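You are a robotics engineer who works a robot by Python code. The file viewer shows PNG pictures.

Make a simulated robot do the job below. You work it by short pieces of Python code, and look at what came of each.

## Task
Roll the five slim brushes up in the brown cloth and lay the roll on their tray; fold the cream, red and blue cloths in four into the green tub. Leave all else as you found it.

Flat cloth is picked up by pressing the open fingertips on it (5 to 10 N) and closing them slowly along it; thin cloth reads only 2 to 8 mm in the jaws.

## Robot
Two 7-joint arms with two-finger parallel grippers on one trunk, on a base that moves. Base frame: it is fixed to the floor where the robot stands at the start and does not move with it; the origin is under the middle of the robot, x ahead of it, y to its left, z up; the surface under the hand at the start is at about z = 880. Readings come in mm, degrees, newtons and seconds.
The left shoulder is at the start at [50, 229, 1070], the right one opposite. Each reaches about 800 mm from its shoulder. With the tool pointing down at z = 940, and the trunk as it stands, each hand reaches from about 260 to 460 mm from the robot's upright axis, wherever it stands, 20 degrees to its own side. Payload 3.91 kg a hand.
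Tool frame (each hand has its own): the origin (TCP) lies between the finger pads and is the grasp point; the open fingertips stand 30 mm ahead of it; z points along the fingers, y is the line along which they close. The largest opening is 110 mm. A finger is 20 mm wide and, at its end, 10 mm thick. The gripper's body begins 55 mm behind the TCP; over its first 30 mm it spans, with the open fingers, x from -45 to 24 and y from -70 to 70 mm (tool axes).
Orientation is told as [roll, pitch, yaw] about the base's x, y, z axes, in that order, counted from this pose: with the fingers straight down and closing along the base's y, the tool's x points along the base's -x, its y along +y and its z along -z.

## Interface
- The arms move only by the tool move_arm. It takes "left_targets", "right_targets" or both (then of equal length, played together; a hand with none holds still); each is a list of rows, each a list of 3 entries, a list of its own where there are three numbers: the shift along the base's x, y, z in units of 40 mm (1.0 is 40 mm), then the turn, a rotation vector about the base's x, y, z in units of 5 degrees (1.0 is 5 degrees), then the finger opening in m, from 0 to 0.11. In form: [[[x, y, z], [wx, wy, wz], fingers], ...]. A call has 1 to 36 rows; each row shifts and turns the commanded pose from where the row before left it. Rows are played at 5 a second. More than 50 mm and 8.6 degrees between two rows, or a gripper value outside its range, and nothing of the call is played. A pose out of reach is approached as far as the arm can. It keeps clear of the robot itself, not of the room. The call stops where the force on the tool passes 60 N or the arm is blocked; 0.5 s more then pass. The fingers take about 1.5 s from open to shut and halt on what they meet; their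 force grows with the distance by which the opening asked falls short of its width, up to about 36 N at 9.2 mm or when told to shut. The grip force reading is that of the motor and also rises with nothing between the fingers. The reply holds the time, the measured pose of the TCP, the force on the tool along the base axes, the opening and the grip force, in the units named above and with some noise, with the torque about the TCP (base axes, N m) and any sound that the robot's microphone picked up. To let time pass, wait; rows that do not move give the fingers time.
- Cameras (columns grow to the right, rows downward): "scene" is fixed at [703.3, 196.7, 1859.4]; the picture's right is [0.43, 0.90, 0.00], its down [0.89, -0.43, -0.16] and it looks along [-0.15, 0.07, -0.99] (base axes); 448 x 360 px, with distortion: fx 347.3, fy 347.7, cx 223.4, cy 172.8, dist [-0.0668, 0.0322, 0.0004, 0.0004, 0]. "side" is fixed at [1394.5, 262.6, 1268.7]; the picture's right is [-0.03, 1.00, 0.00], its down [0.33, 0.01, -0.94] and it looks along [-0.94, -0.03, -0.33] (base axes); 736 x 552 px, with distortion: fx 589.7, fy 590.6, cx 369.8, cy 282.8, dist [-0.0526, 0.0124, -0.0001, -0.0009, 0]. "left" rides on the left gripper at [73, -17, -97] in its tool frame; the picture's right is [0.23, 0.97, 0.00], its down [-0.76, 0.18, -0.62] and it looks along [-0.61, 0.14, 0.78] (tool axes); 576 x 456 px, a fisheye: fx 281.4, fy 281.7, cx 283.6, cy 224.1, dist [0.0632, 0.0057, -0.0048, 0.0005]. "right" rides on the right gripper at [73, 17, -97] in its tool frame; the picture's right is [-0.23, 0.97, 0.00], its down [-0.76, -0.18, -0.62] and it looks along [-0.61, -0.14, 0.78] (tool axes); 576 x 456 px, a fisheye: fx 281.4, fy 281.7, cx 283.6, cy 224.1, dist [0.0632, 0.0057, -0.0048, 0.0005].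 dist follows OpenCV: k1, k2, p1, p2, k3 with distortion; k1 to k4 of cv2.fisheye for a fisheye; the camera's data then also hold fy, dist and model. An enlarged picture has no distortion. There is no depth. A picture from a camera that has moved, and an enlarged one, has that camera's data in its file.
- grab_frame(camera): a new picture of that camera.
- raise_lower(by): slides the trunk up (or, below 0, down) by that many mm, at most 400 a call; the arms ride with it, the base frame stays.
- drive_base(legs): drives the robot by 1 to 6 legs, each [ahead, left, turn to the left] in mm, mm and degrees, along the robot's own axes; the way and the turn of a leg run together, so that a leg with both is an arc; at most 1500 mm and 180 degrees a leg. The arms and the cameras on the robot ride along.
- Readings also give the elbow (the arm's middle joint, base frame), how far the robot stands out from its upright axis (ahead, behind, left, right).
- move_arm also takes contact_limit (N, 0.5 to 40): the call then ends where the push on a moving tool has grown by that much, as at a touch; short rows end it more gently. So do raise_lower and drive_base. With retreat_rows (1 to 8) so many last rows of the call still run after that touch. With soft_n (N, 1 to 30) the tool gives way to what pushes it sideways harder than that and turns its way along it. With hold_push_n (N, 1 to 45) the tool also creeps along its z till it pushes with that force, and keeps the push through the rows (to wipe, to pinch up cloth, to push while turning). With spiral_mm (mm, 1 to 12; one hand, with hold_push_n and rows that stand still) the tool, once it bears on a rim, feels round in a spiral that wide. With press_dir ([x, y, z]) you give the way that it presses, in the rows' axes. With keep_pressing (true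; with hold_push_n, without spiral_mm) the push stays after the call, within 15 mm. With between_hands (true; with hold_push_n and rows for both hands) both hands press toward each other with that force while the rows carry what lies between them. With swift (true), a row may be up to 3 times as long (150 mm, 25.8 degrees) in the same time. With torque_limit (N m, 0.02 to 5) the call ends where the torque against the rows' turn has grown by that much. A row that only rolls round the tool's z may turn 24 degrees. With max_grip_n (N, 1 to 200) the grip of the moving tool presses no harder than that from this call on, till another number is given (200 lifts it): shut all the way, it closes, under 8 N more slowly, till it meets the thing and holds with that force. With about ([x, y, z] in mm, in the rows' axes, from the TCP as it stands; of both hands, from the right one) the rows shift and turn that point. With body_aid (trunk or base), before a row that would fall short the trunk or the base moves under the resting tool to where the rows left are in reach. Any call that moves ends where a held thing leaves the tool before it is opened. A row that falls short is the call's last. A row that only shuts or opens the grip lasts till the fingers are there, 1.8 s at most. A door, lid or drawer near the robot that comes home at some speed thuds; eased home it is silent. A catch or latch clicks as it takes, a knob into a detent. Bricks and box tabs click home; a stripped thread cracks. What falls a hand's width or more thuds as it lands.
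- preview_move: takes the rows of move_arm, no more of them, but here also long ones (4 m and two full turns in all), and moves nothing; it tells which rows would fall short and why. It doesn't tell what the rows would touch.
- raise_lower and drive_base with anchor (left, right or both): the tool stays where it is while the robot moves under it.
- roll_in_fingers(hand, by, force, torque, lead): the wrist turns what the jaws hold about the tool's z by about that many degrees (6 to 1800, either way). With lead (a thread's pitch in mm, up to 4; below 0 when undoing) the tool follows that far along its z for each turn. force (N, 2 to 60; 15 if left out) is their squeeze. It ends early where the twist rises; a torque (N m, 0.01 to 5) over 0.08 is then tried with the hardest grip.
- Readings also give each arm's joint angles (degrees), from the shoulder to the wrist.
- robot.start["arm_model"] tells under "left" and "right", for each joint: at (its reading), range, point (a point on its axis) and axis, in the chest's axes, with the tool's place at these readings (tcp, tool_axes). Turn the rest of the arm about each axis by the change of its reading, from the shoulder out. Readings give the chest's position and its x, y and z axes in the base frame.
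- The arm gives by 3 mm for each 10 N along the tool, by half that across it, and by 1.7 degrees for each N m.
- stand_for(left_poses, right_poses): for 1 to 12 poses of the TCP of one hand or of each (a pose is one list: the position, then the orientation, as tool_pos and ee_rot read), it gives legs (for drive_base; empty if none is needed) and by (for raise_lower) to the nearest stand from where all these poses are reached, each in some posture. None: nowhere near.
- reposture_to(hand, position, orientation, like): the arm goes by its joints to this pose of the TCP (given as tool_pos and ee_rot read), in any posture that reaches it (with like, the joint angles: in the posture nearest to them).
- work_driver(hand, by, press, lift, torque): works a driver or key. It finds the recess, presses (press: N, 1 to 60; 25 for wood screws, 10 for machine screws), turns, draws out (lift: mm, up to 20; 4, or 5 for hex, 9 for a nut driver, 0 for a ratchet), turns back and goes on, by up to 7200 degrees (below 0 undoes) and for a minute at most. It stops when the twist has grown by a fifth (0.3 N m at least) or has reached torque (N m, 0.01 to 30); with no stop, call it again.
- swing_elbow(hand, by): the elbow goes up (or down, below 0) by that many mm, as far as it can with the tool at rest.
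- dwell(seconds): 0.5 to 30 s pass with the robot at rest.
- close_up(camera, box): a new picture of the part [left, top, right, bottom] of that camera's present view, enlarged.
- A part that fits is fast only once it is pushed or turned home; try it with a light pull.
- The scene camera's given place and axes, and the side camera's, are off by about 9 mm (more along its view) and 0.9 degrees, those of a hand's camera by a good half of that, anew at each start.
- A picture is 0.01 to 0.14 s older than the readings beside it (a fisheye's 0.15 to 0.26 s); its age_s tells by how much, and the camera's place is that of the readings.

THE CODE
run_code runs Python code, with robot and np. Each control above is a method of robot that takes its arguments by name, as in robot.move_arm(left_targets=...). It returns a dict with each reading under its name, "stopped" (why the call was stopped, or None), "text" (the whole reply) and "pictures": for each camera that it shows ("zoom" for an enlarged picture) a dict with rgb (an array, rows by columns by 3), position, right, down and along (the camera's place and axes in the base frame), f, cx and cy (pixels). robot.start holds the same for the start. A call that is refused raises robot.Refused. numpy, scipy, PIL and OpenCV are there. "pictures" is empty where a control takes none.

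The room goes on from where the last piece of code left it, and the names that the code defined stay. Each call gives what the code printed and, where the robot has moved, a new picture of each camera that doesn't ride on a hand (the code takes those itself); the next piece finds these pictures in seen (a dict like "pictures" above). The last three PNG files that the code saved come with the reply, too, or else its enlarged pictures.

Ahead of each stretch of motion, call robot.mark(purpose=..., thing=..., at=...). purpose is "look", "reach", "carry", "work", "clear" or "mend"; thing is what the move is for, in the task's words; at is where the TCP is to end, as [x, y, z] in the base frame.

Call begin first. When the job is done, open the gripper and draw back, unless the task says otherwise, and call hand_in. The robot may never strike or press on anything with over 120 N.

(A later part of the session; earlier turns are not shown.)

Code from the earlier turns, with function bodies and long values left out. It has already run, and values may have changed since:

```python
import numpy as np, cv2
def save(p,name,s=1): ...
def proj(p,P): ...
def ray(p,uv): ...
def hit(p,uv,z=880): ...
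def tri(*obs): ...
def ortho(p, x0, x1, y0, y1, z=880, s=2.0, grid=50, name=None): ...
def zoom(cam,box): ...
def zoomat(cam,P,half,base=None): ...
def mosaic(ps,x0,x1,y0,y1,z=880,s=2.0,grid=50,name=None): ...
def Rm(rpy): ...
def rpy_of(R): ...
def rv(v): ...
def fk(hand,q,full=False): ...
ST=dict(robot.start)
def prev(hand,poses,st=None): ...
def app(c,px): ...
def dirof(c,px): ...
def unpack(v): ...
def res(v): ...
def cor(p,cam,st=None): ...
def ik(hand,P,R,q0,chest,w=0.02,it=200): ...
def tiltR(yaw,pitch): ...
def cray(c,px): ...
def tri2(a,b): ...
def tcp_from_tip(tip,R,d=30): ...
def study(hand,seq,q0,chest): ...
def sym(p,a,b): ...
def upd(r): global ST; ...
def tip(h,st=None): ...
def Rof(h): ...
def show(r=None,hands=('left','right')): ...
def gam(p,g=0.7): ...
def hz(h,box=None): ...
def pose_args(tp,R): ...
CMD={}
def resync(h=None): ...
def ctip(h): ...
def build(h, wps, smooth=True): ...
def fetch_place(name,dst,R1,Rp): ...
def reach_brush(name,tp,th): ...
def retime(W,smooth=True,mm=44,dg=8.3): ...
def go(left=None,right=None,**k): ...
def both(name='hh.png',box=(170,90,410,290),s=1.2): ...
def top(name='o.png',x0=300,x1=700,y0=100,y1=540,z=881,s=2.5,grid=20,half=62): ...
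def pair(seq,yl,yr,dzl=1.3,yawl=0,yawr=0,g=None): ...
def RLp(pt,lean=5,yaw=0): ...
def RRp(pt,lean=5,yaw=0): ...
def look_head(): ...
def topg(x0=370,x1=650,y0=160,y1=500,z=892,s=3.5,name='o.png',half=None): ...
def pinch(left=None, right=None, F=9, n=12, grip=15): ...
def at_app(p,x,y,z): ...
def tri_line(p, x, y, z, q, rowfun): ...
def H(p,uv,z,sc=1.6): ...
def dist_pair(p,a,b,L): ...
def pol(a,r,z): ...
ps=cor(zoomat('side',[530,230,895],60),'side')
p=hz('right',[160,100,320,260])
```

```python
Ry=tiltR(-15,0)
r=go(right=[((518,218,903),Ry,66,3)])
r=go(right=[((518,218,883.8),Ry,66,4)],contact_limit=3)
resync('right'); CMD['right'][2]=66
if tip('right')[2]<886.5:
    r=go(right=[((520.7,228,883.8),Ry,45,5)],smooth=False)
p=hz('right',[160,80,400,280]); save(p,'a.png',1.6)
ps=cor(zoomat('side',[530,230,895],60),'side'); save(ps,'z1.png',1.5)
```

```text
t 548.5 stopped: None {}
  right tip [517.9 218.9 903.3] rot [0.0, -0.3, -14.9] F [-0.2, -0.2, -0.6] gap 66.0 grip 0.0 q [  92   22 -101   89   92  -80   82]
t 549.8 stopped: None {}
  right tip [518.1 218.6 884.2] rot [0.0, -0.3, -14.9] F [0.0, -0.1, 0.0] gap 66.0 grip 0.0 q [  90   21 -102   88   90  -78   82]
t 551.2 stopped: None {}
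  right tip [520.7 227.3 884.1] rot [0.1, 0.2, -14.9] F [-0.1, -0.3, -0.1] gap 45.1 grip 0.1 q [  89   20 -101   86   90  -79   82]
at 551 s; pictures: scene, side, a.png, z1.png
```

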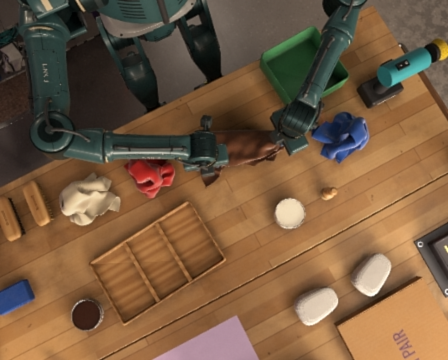

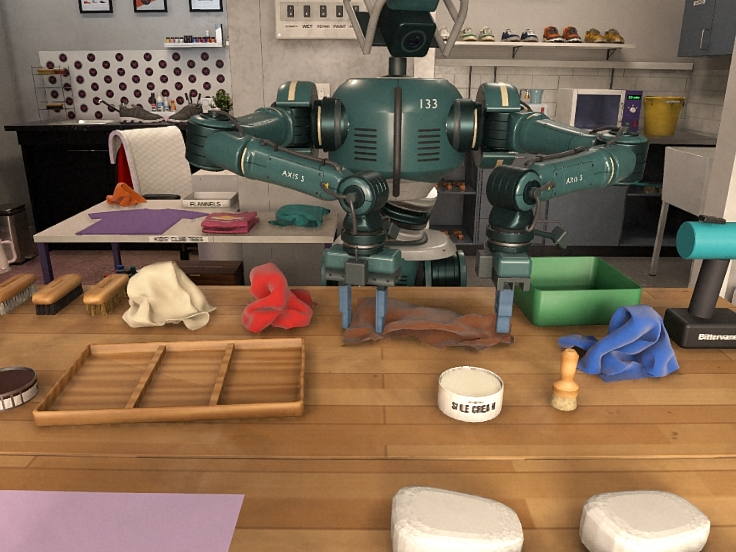

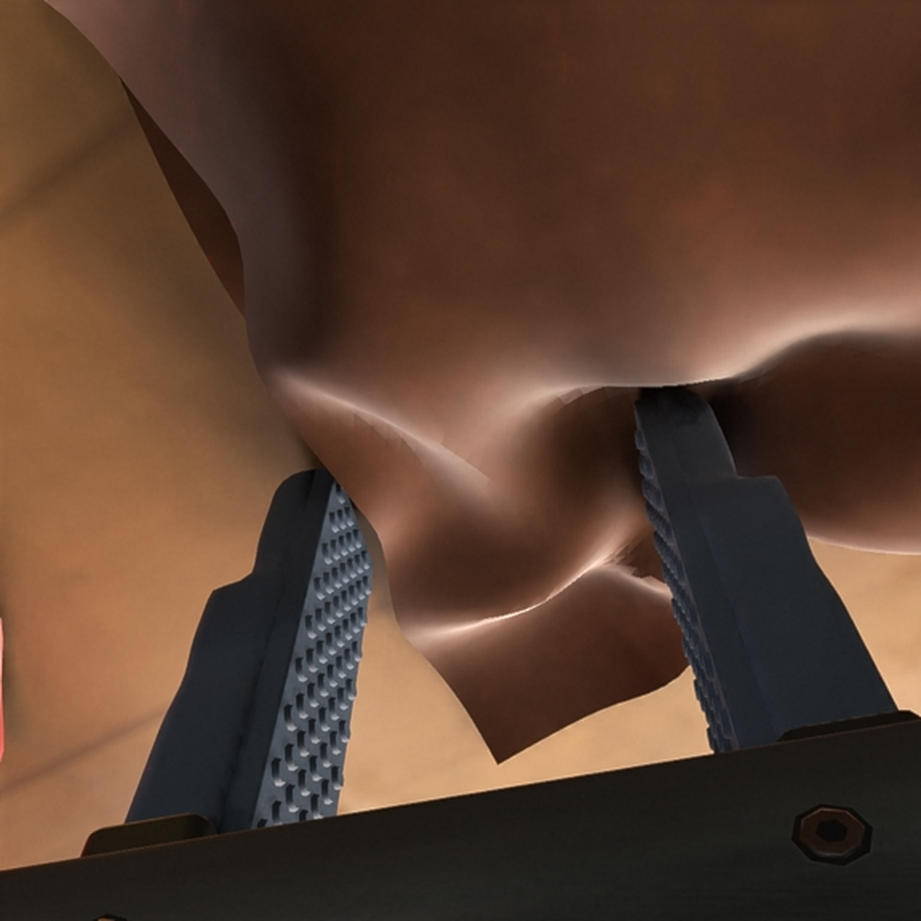

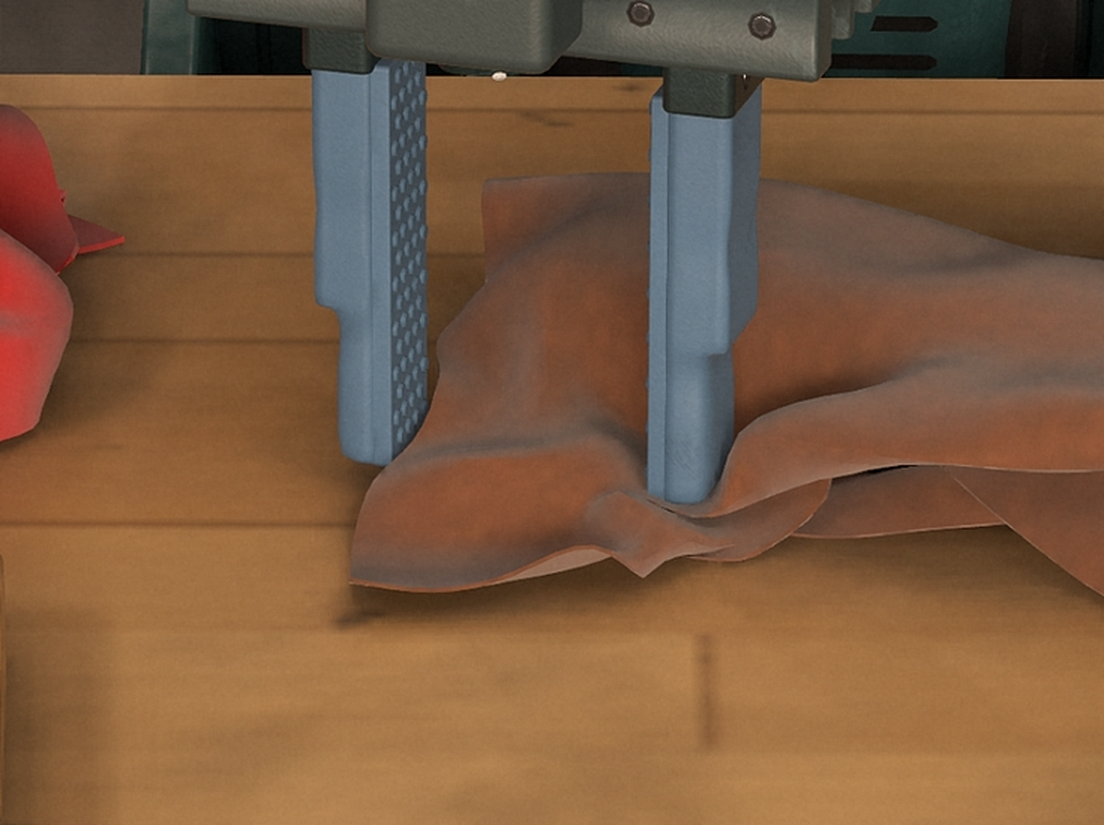

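```python
Ry2=rv([2.9,-0.8,0])@Ry
r=pinch(right=((520.7,227.5),Ry2,45,(1.5,5)),F=8)
print(ST['right_finger_gap'], tip('right'))
p=hz('right',[160,80,400,280]); save(p,'a.png',1.6)
ps=cor(zoomat('side',[530,230,895],60),'side'); save(ps,'z1.png',1.5)
```

```text
t 558.7 stopped: None {}
  right tip [522.6 233.8 880.3] rot [2.9, -0.2, -14.9] F [0.0, -0.2, 8.8] gap 2.7 grip 36.5 q [  88   20 -100   87   89  -76   82]
2.7 [522.6 233.8 880.3]
at 559 s; pictures: scene, side, a.png, z1.png
```

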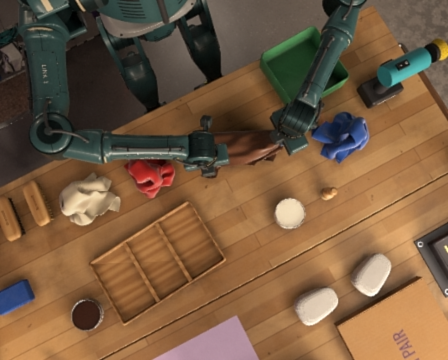

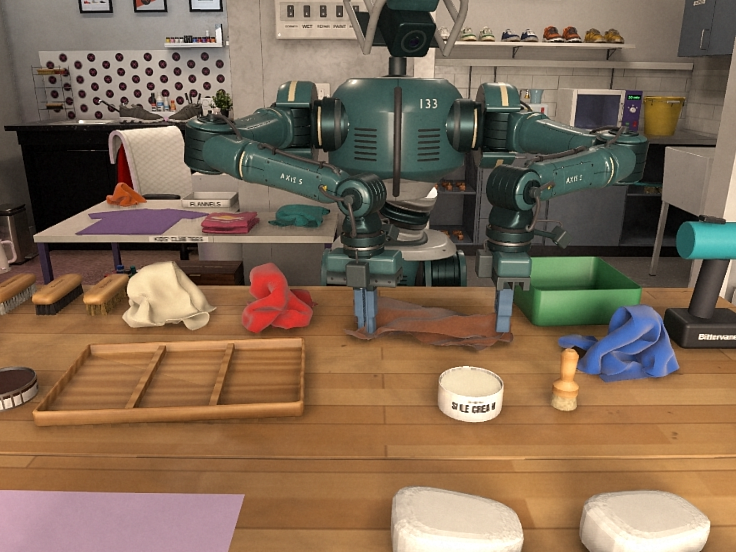

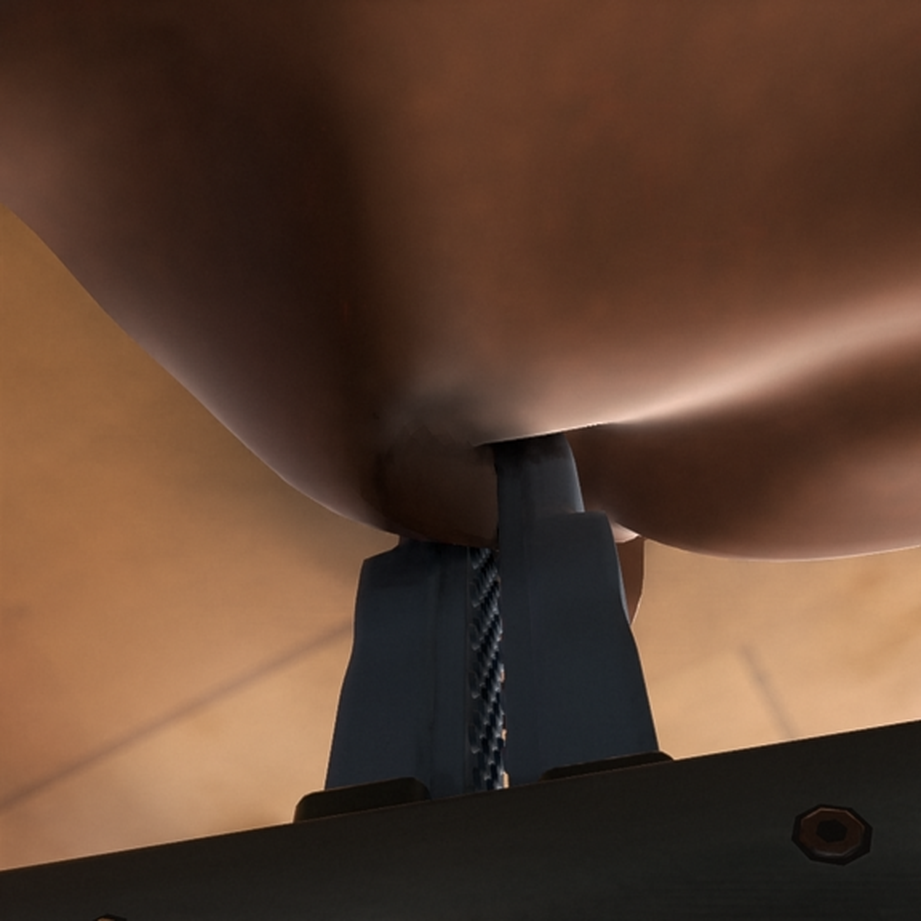

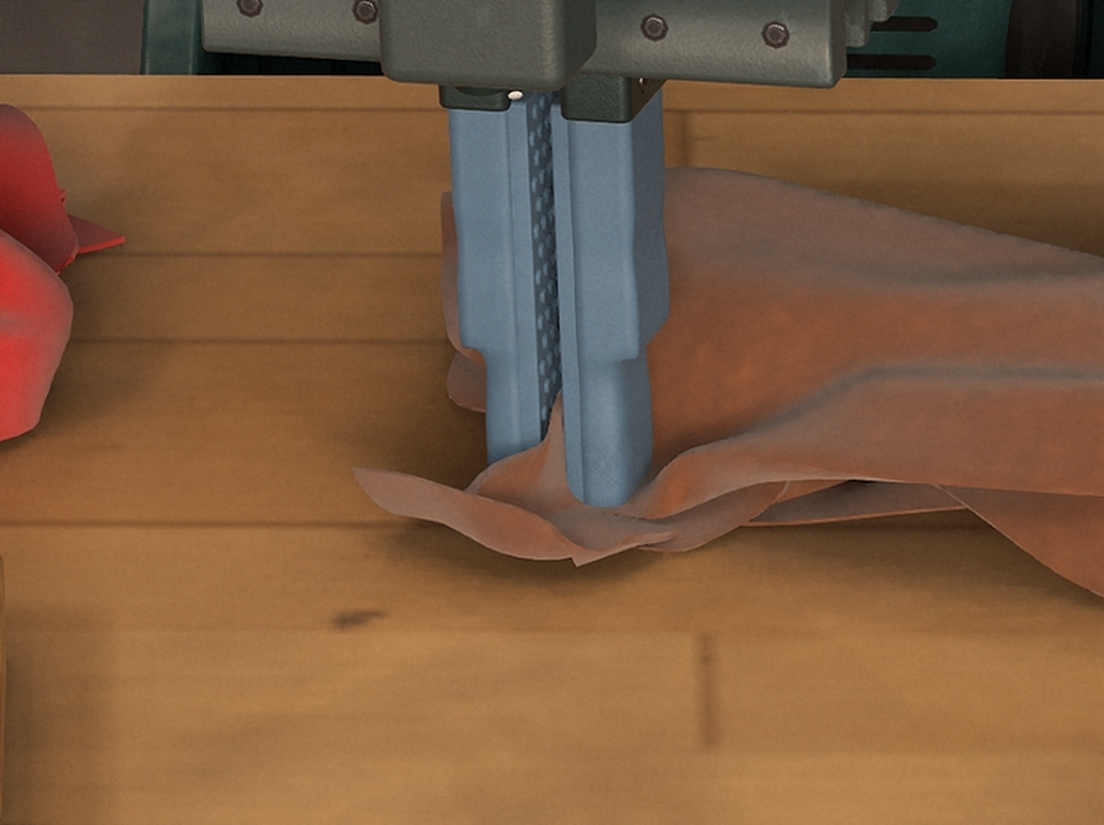

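```python
resync(); CMD['left'][2]=0; CMD['right'][2]=0
robot.mark(purpose='carry', thing='roll', at=[500,236,990])
r=go(right=[((519,232,910),Ry,0,5)])
resync('right'); CMD['right'][2]=0
p=hz('right'); save(p,'a.png',2)
save(cor(zoomat('side',[520,310,900],130),'side'),'z1.png',1.5)
print(np.linalg.norm(tip('left')-tip('right')))
```

```text
t 560.7 stopped: None {}
  right tip [518.5 231.5 905.8] rot [0.1, 0.3, -15.2] F [0.4, 0.4, -0.5] gap 2.7 grip 35.7 q [ 91  20 -99  87  92 -81  82]
211.52215586662055
at 561 s; pictures: scene, side, a.png, z1.png
```

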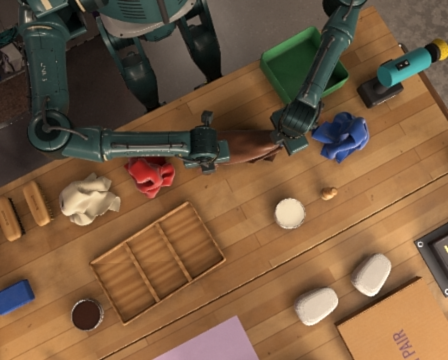

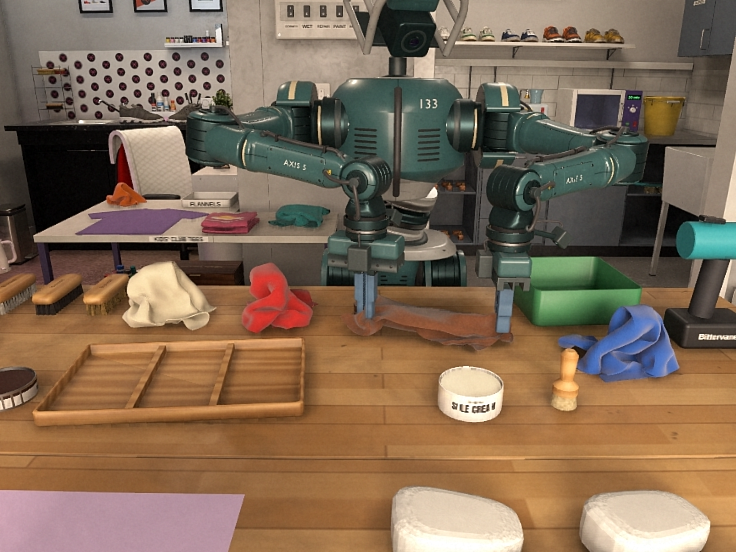

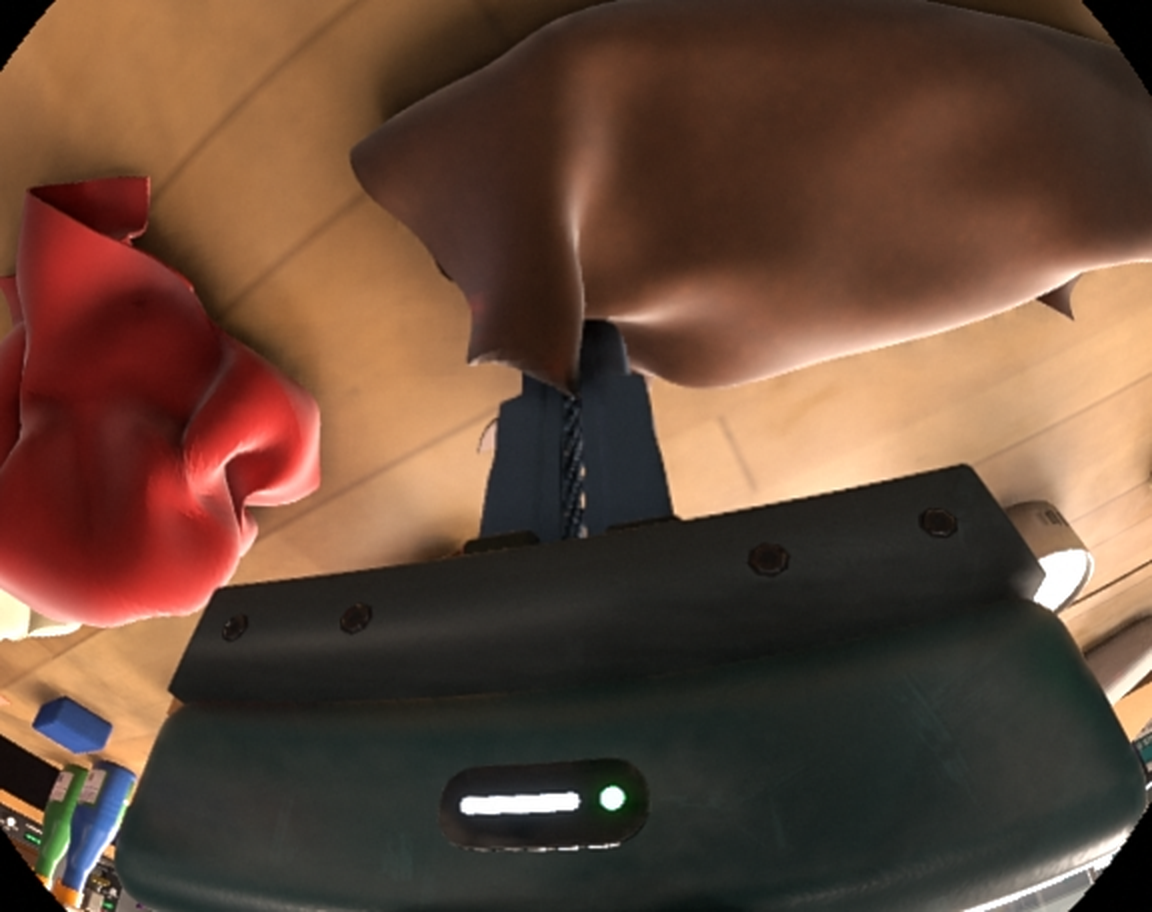

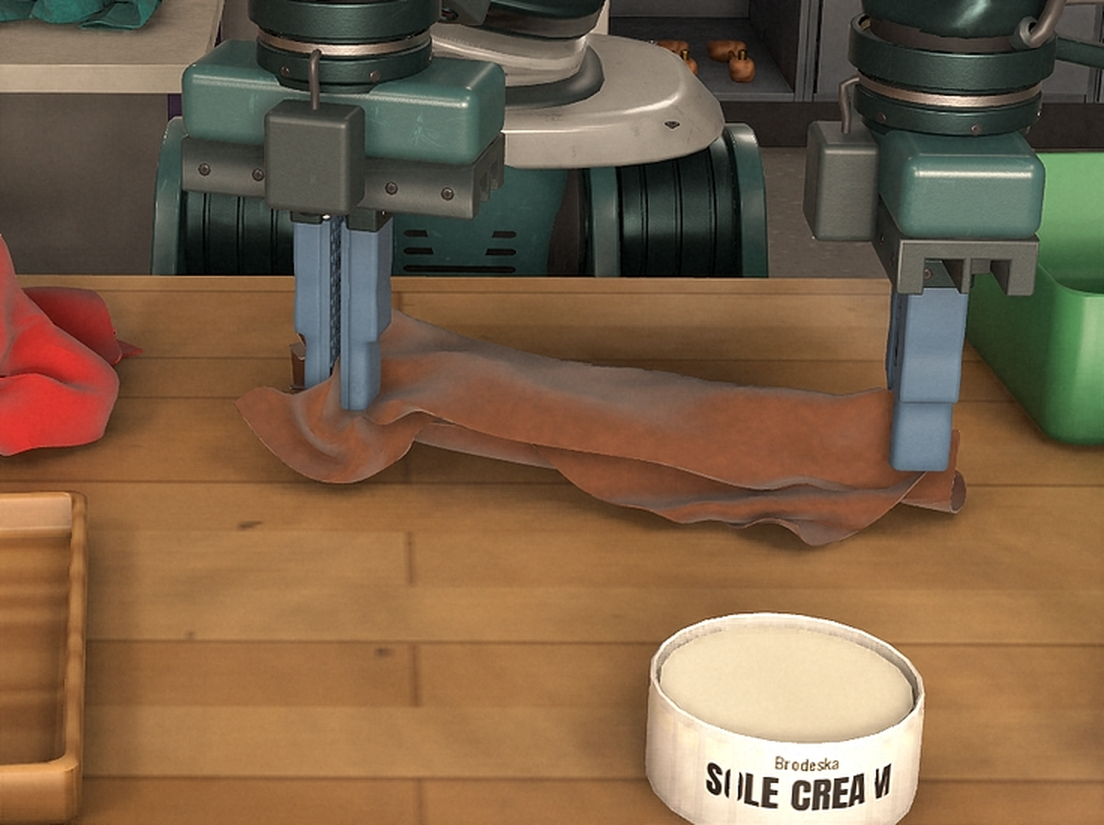

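```python
ps=cor(zoomat('side',[525,265,895],60),'side'); save(ps,'z1.png',1.5)
p=hz('right',[160,40,340,240]); save(p,'a.png',1.6)
for P in [(530,260,881),(535,300,881),(530,260,905)]:
    print(P, np.round(np.array(proj(ps,np.array(P,float)))*1.5))
```

```text
(530, 260, 881) [[530. 514.]]
(535, 300, 881) [[760. 530.]]
(530, 260, 905) [[532. 387.]]
at 561 s; pictures: z1.png, a.png
```

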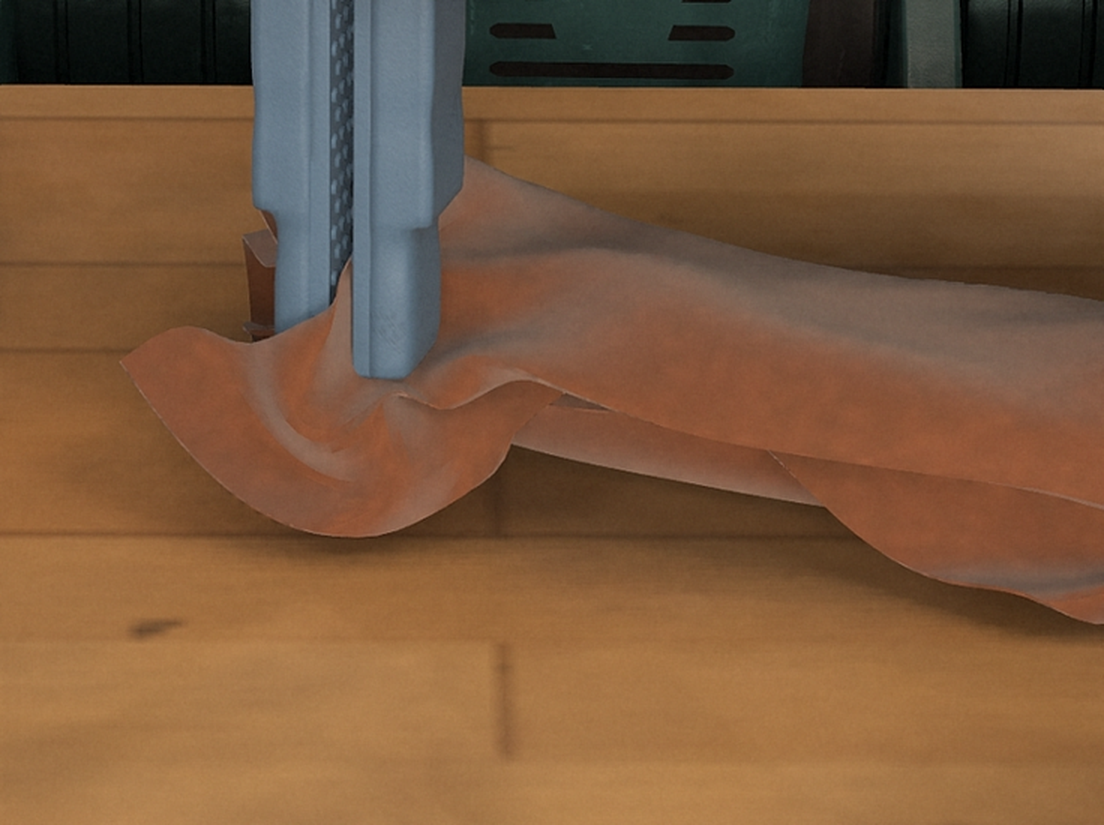

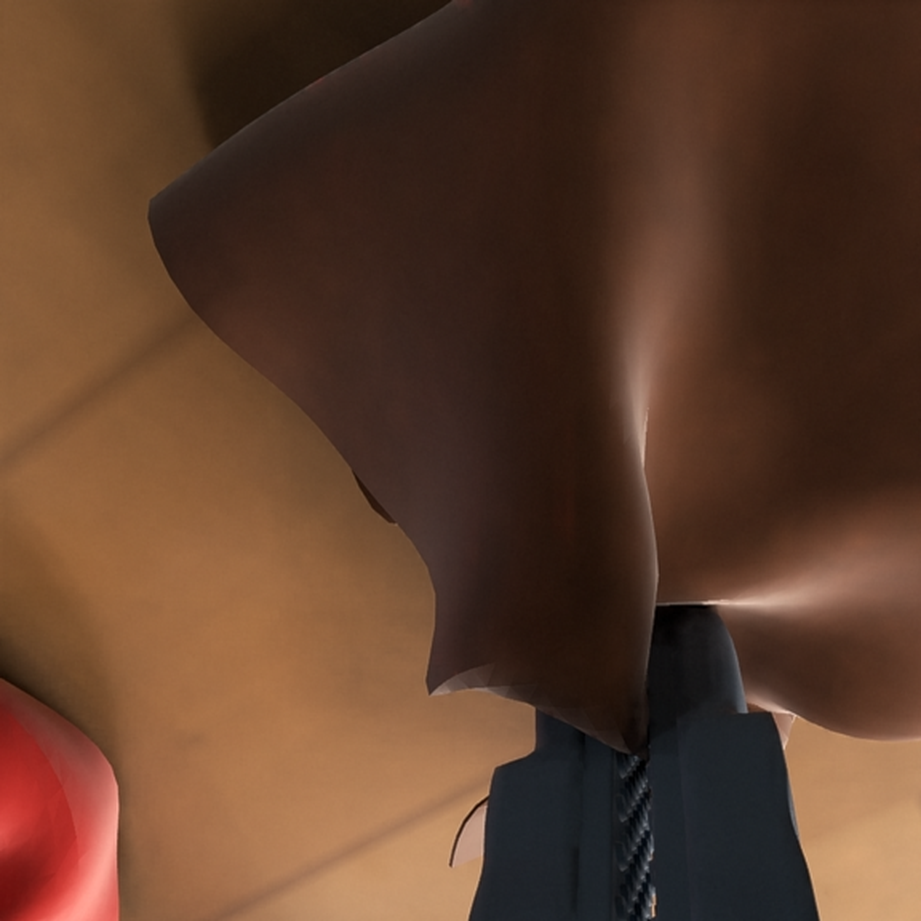

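```python
r=go(right=[((508,234,945),tiltR(-12,-5),0,5),((512,234,992),tiltR(-8,-10),0,6)],left=[((553,440,918),RLp(0,0),0,5),((540,440,955),RLp(0,0),0,6)])
print(np.linalg.norm(tip('left')-tip('right')))
both()
save(cor(zoomat('side',[520,320,935],150),'side'),'z1.png',1.5)
topg(400,640,170,490,930,3)
```

```text
t 563.3 stopped: None {}
  left tip [540.5 439.9 954.8] rot [-0.2, -0.1, -90.1] F [-0.8, 0.3, -0.3] gap 3.1 grip 36.2 q [ 88  36 -87  90  89 -92 -36]
  right tip [511.9 233.8 991.8] rot [1.2, -10.1, -8.0] F [-0.4, -0.1, -1.5] gap 2.7 grip 36.4 q [100  23 -96  98  89 -84  84]
211.39008767506976
at 563 s; pictures: scene, side, hh.png, z1.png, o.png
```

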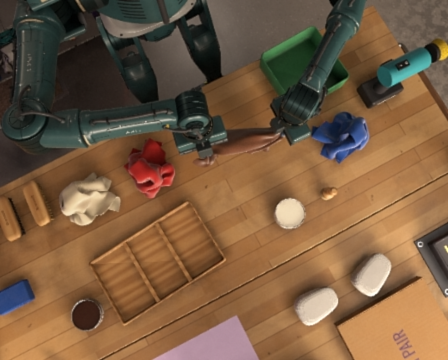

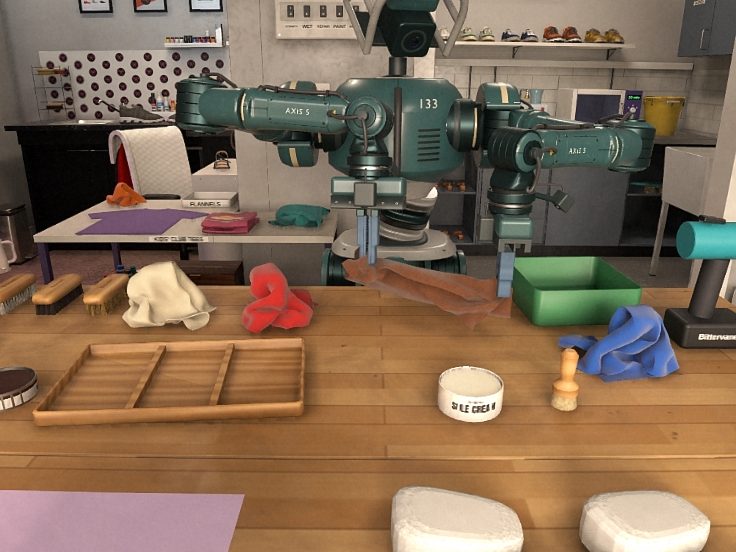

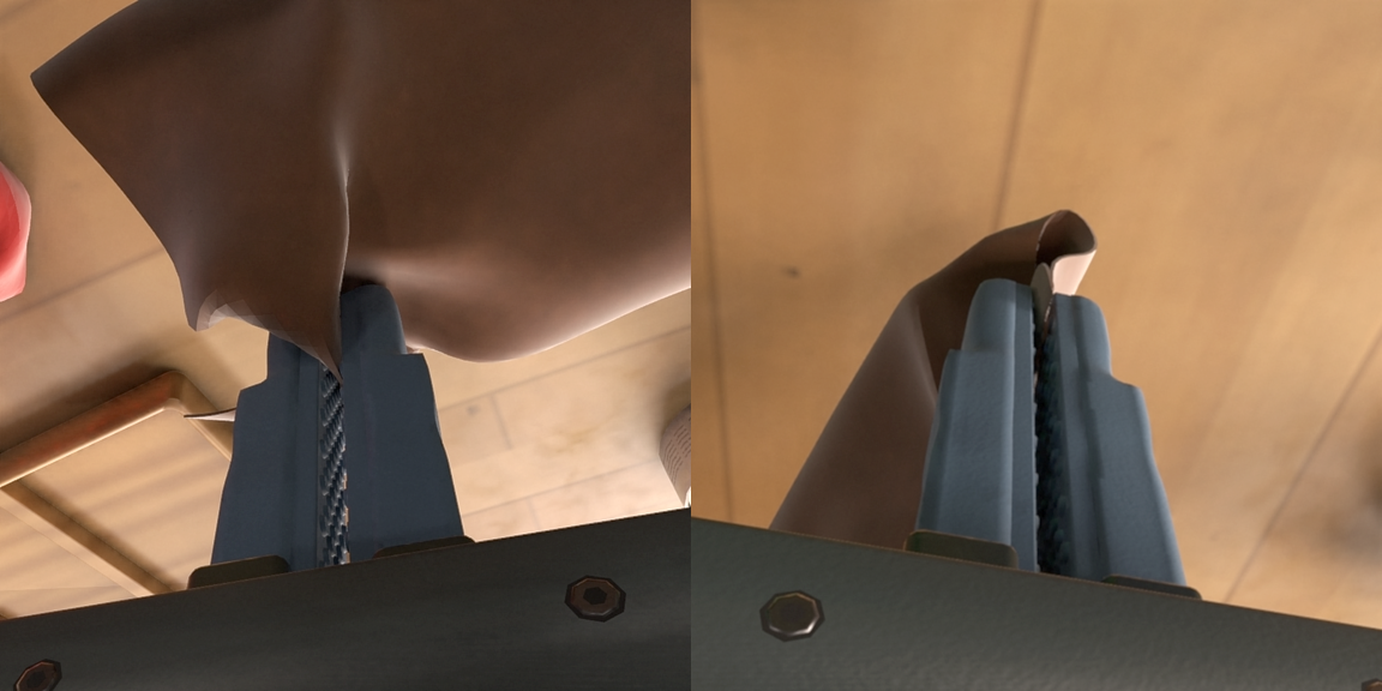

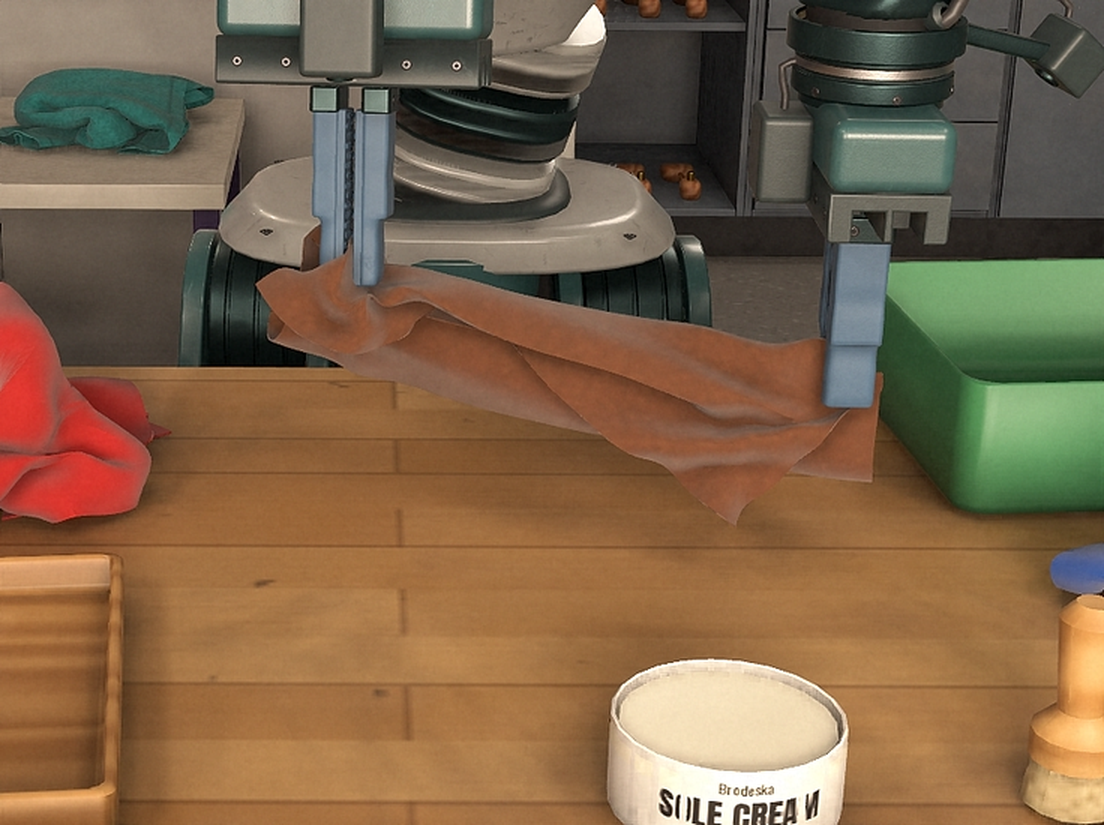

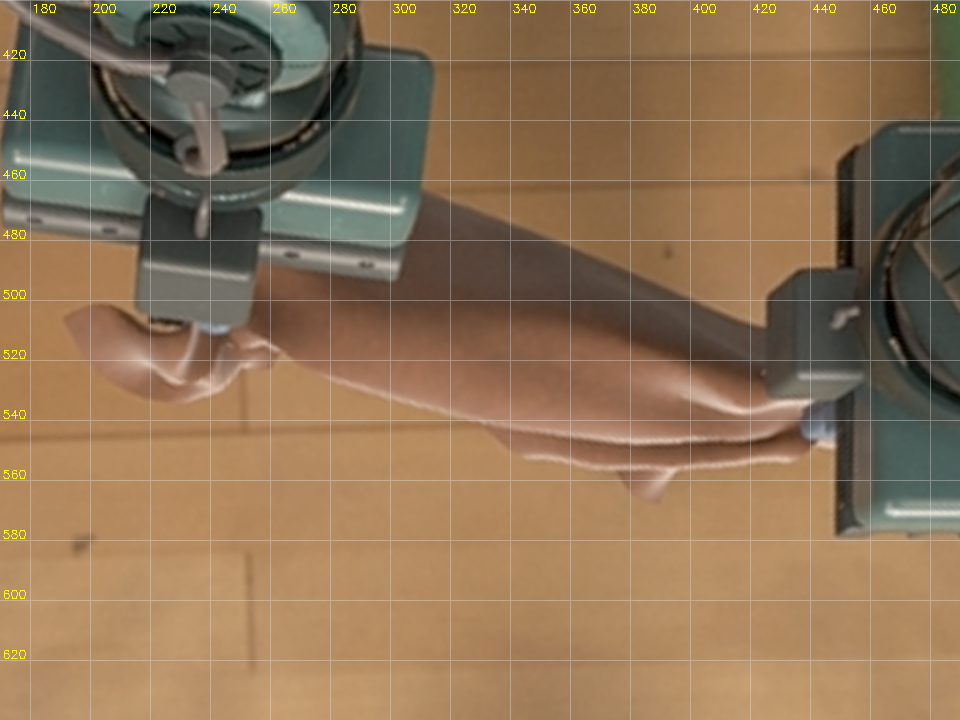

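```python
save(cor(zoomat('side',[525,270,965],65),'side'),'z1.png',1.5)
save(cor(zoomat('side',[535,385,940],65),'side'),'z2.png',1.5)
save(hz('right'),'a.png',2)
```

```text
at 563 s; pictures: z1.png, z2.png, a.png
```

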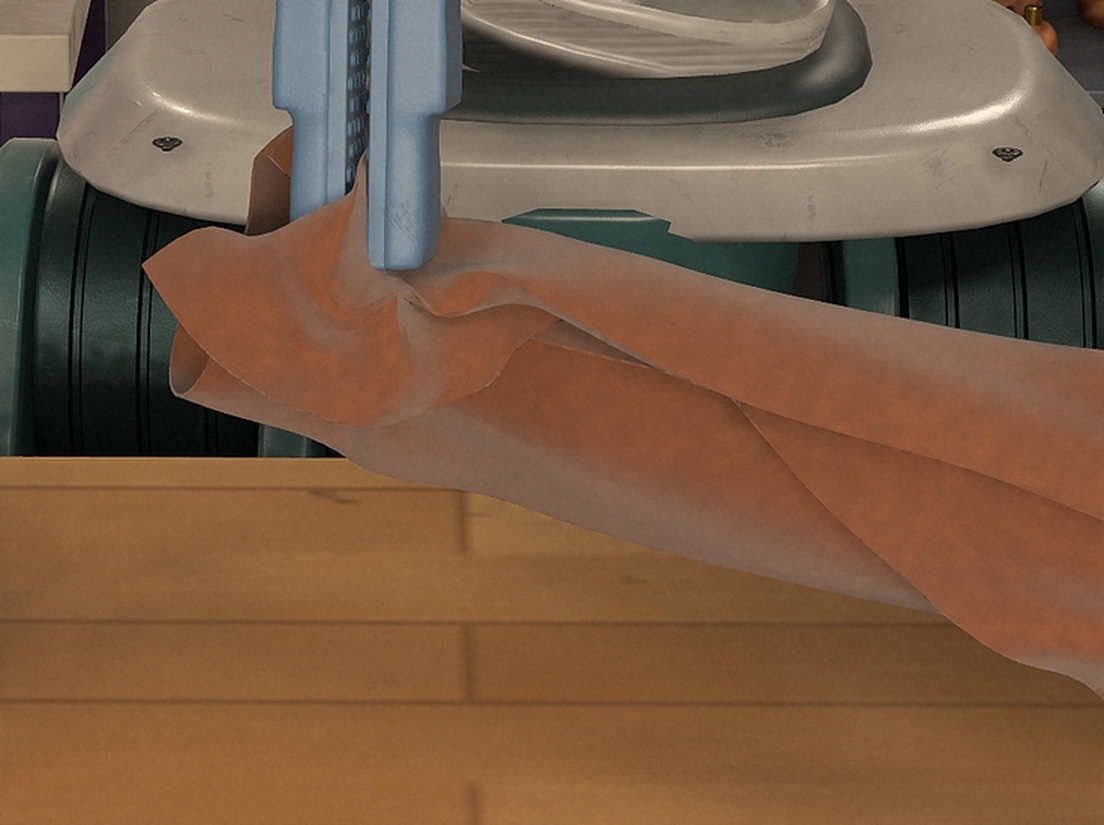

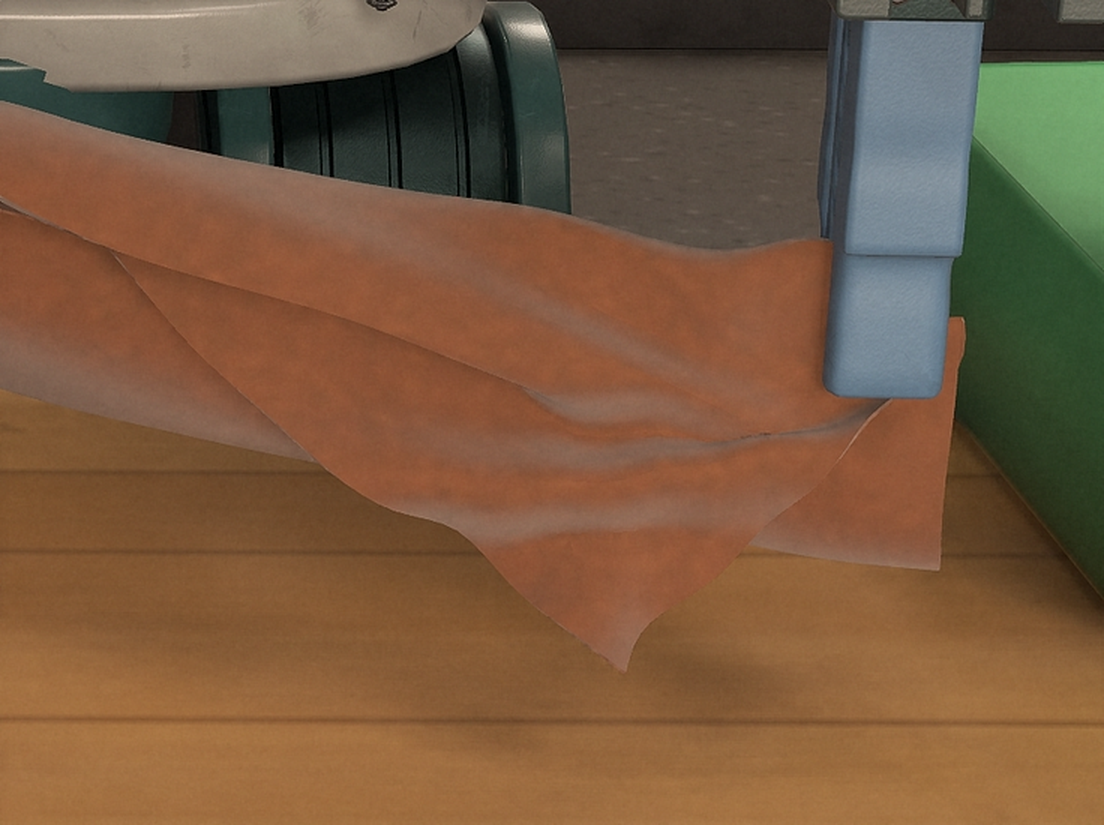

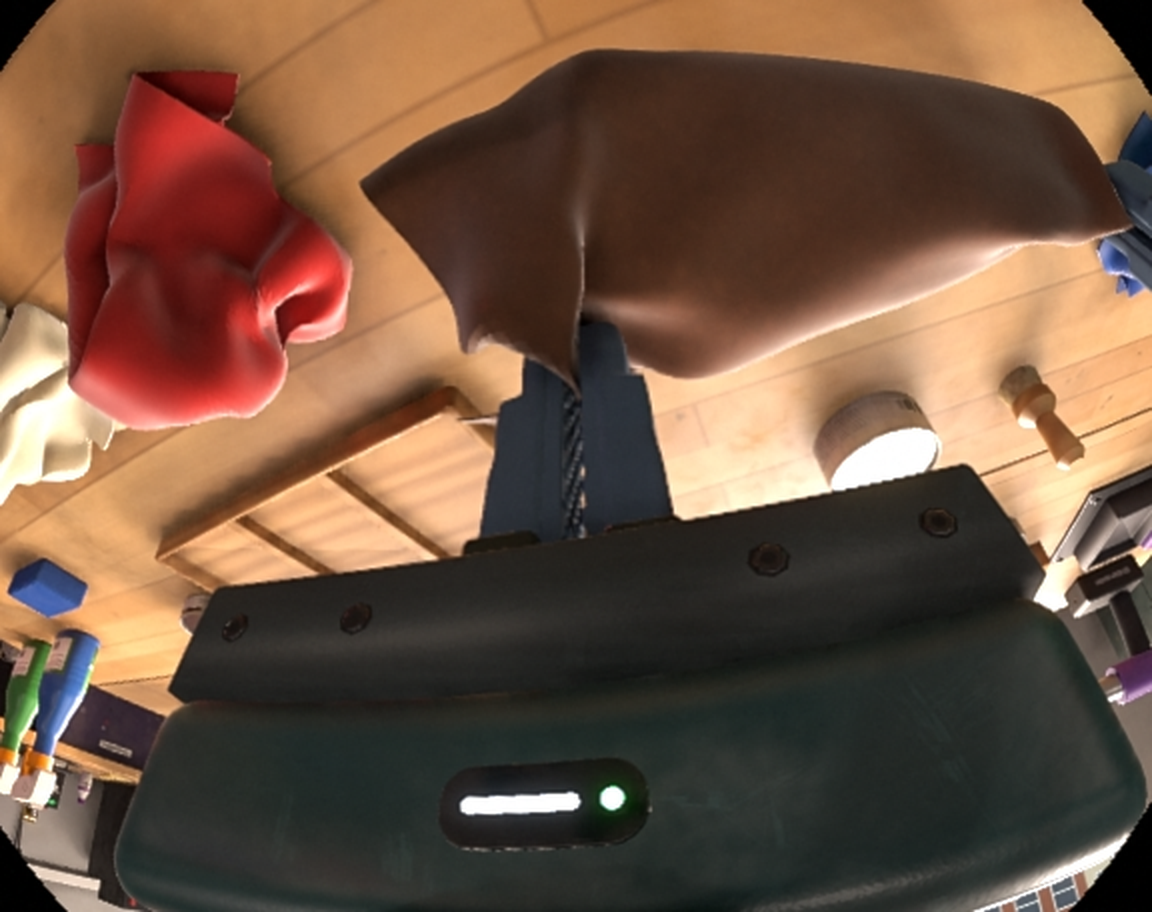

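```python
topg(560,850,-200,190,897,2.6)
ps=cor(zoomat('side',[620,-20,900],230),'side'); save(ps,'z1.png',1.5)
for P in [(470,-110,950),(470,-110,900),(680,-58,896),(680,42,896)]:
    print(P, np.round(np.array(proj(ps,np.array(P,float)))*1.5))
print({k:ST[k] for k in ST if 'base' in k or 'chest' in k})
```

```text
(470, -110, 950) [[410. 254.]]
(470, -110, 900) [[418. 319.]]
(680, -58, 896) [[378. 459.]]
(680, 42, 896) [[548. 463.]]
{'chest position': [37.8, 279.0, 1169.7], 'chest axes': [[1.0, 0.0011, -0.0001], [-0.0011, 1.0, -0.0001], [0.0001, 0.0001, 1.0]]}
at 563 s; pictures: o.png, z1.png
```

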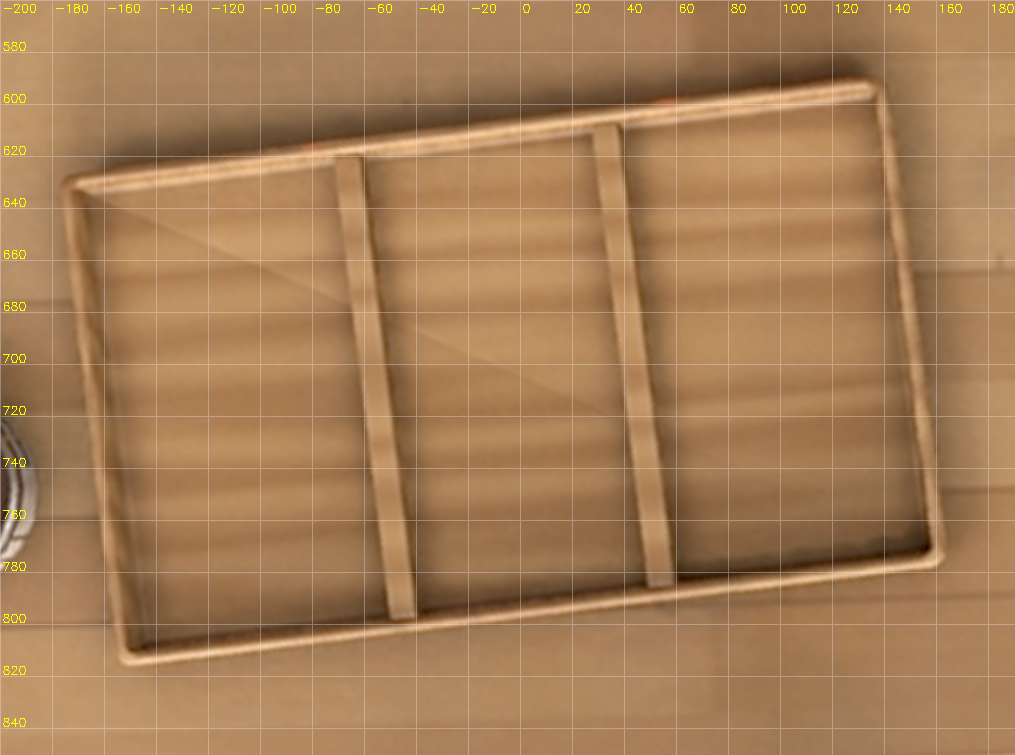

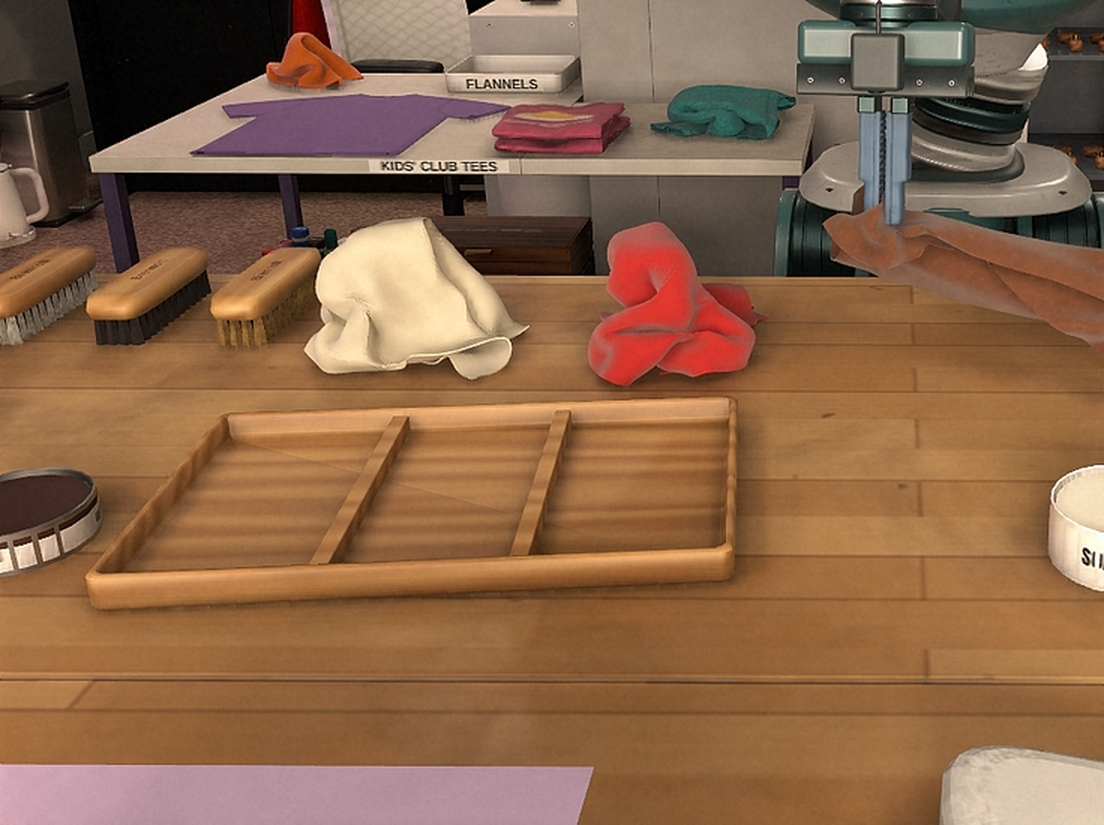

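```python
robot.mark(purpose='carry', thing='roll', at=[690,-105,985])
def RR_(pitch,yaw): return rv([0,0,yaw])@tiltR(0,pitch)
def RL_(pitch,yaw): return rv([0,0,yaw])@RLp(pitch,0)
def seam(cx,cy,zr,zl,ang=10,d=211.5):
    h=np.sqrt(d*d-(zr-zl)**2)/2; a=np.radians(ang); v=np.array([-np.sin(a),np.cos(a)])*h
    return (cx-v[0],cy-v[1],zr),(cx+v[0],cy+v[1],zl)
R1,L1=seam(560,305,1015,983,2); R2,L2=seam(585,280,1030,1002,10)
r=go(right=[(R1,RR_(-10,2),0,5),(R2,RR_(-10,10),0,5)],left=[(L1,RL_(-3,4),0,5),(L2,RL_(-5,10),0,5)])
r=robot.drive_base(legs=[[0,-283,0]]); upd(r); print(r['text'][:900])
resync(); CMD['left'][2]=0; CMD['right'][2]=0
print(tip('left'),tip('right'),ST['chest position'])
save(cor(zoomat('side',[600,0,950],180),'side'),'z1.png',1.5)
topg(480,830,-200,190,950,2.6)
```

```text
t 566.0 stopped: None {}
  left tip [ 567.2  383.9 1001.7] rot [4.7, 0.1, -80.2] F [-0.6, -0.1, 0.0] gap 3.1 grip 35.8 q [ 94  25 -87  83  89 -94 -22]
  right tip [ 603.   177.  1029.5] rot [0.1, -10.4, 10.0] F [-0.2, 0.6, -1.2] gap 2.7 grip 36.3 q [102  25 -94  79  93 -86  44]
time_s: 583.3
left_tool_pos: [564.8, 97.6, 1032.0]
left_ee_rot: [4.7, 0.1, -80.2]
left_contact_force: [-0.4, -0.2, -0.2]
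left_moment: [-0.07, -0.05, -0.03]
left_finger_gap: 3.1
left_grasp_force: 36.0
left_joint angles: [94.3, 25.4, -86.6, 83.4, 88.8, -94.0, -22.3]
left_elbow: [375.1, 337.7, 1190.0]
right_tool_pos: [598.5, -109.0, 1058.2]
right_ee_rot: [-0.1, -10.1, 9.9]
right_contact_force: [-0.2, 0.3, -1.1]
right_moment: [0.08, -0.01, -0.02]
right_finger_gap: 2.7
right_grasp_force: 35.7
right_joint angles: [101.7, 24.4, -93.9, 78.3, 93.1, -86.0, 44.1]
right_elbow: [373.9, -345.1, 1225.1]
trunk travel left (down, up): [-388.0, 115.0]
robot x, y, heading: [36.2, -6.8, -0.2]
stands out: [600.0, 300.0, 410.0, 400.0]
chest position: [38.4, -6.7, 1167.5]
chest axes: [[1.0, 0.0021, -0.0001], [-0.0021, 1.0, 0.0003], [0.0001, -0.0003, 1.0]]
stops so far: 1
[ 567.2   98.1 1002.1] [ 603.7 -108.1 1028.7] [38.4, -6.7, 1167.5]
at 583 s; pictures: scene, side, z1.png, o.png
```

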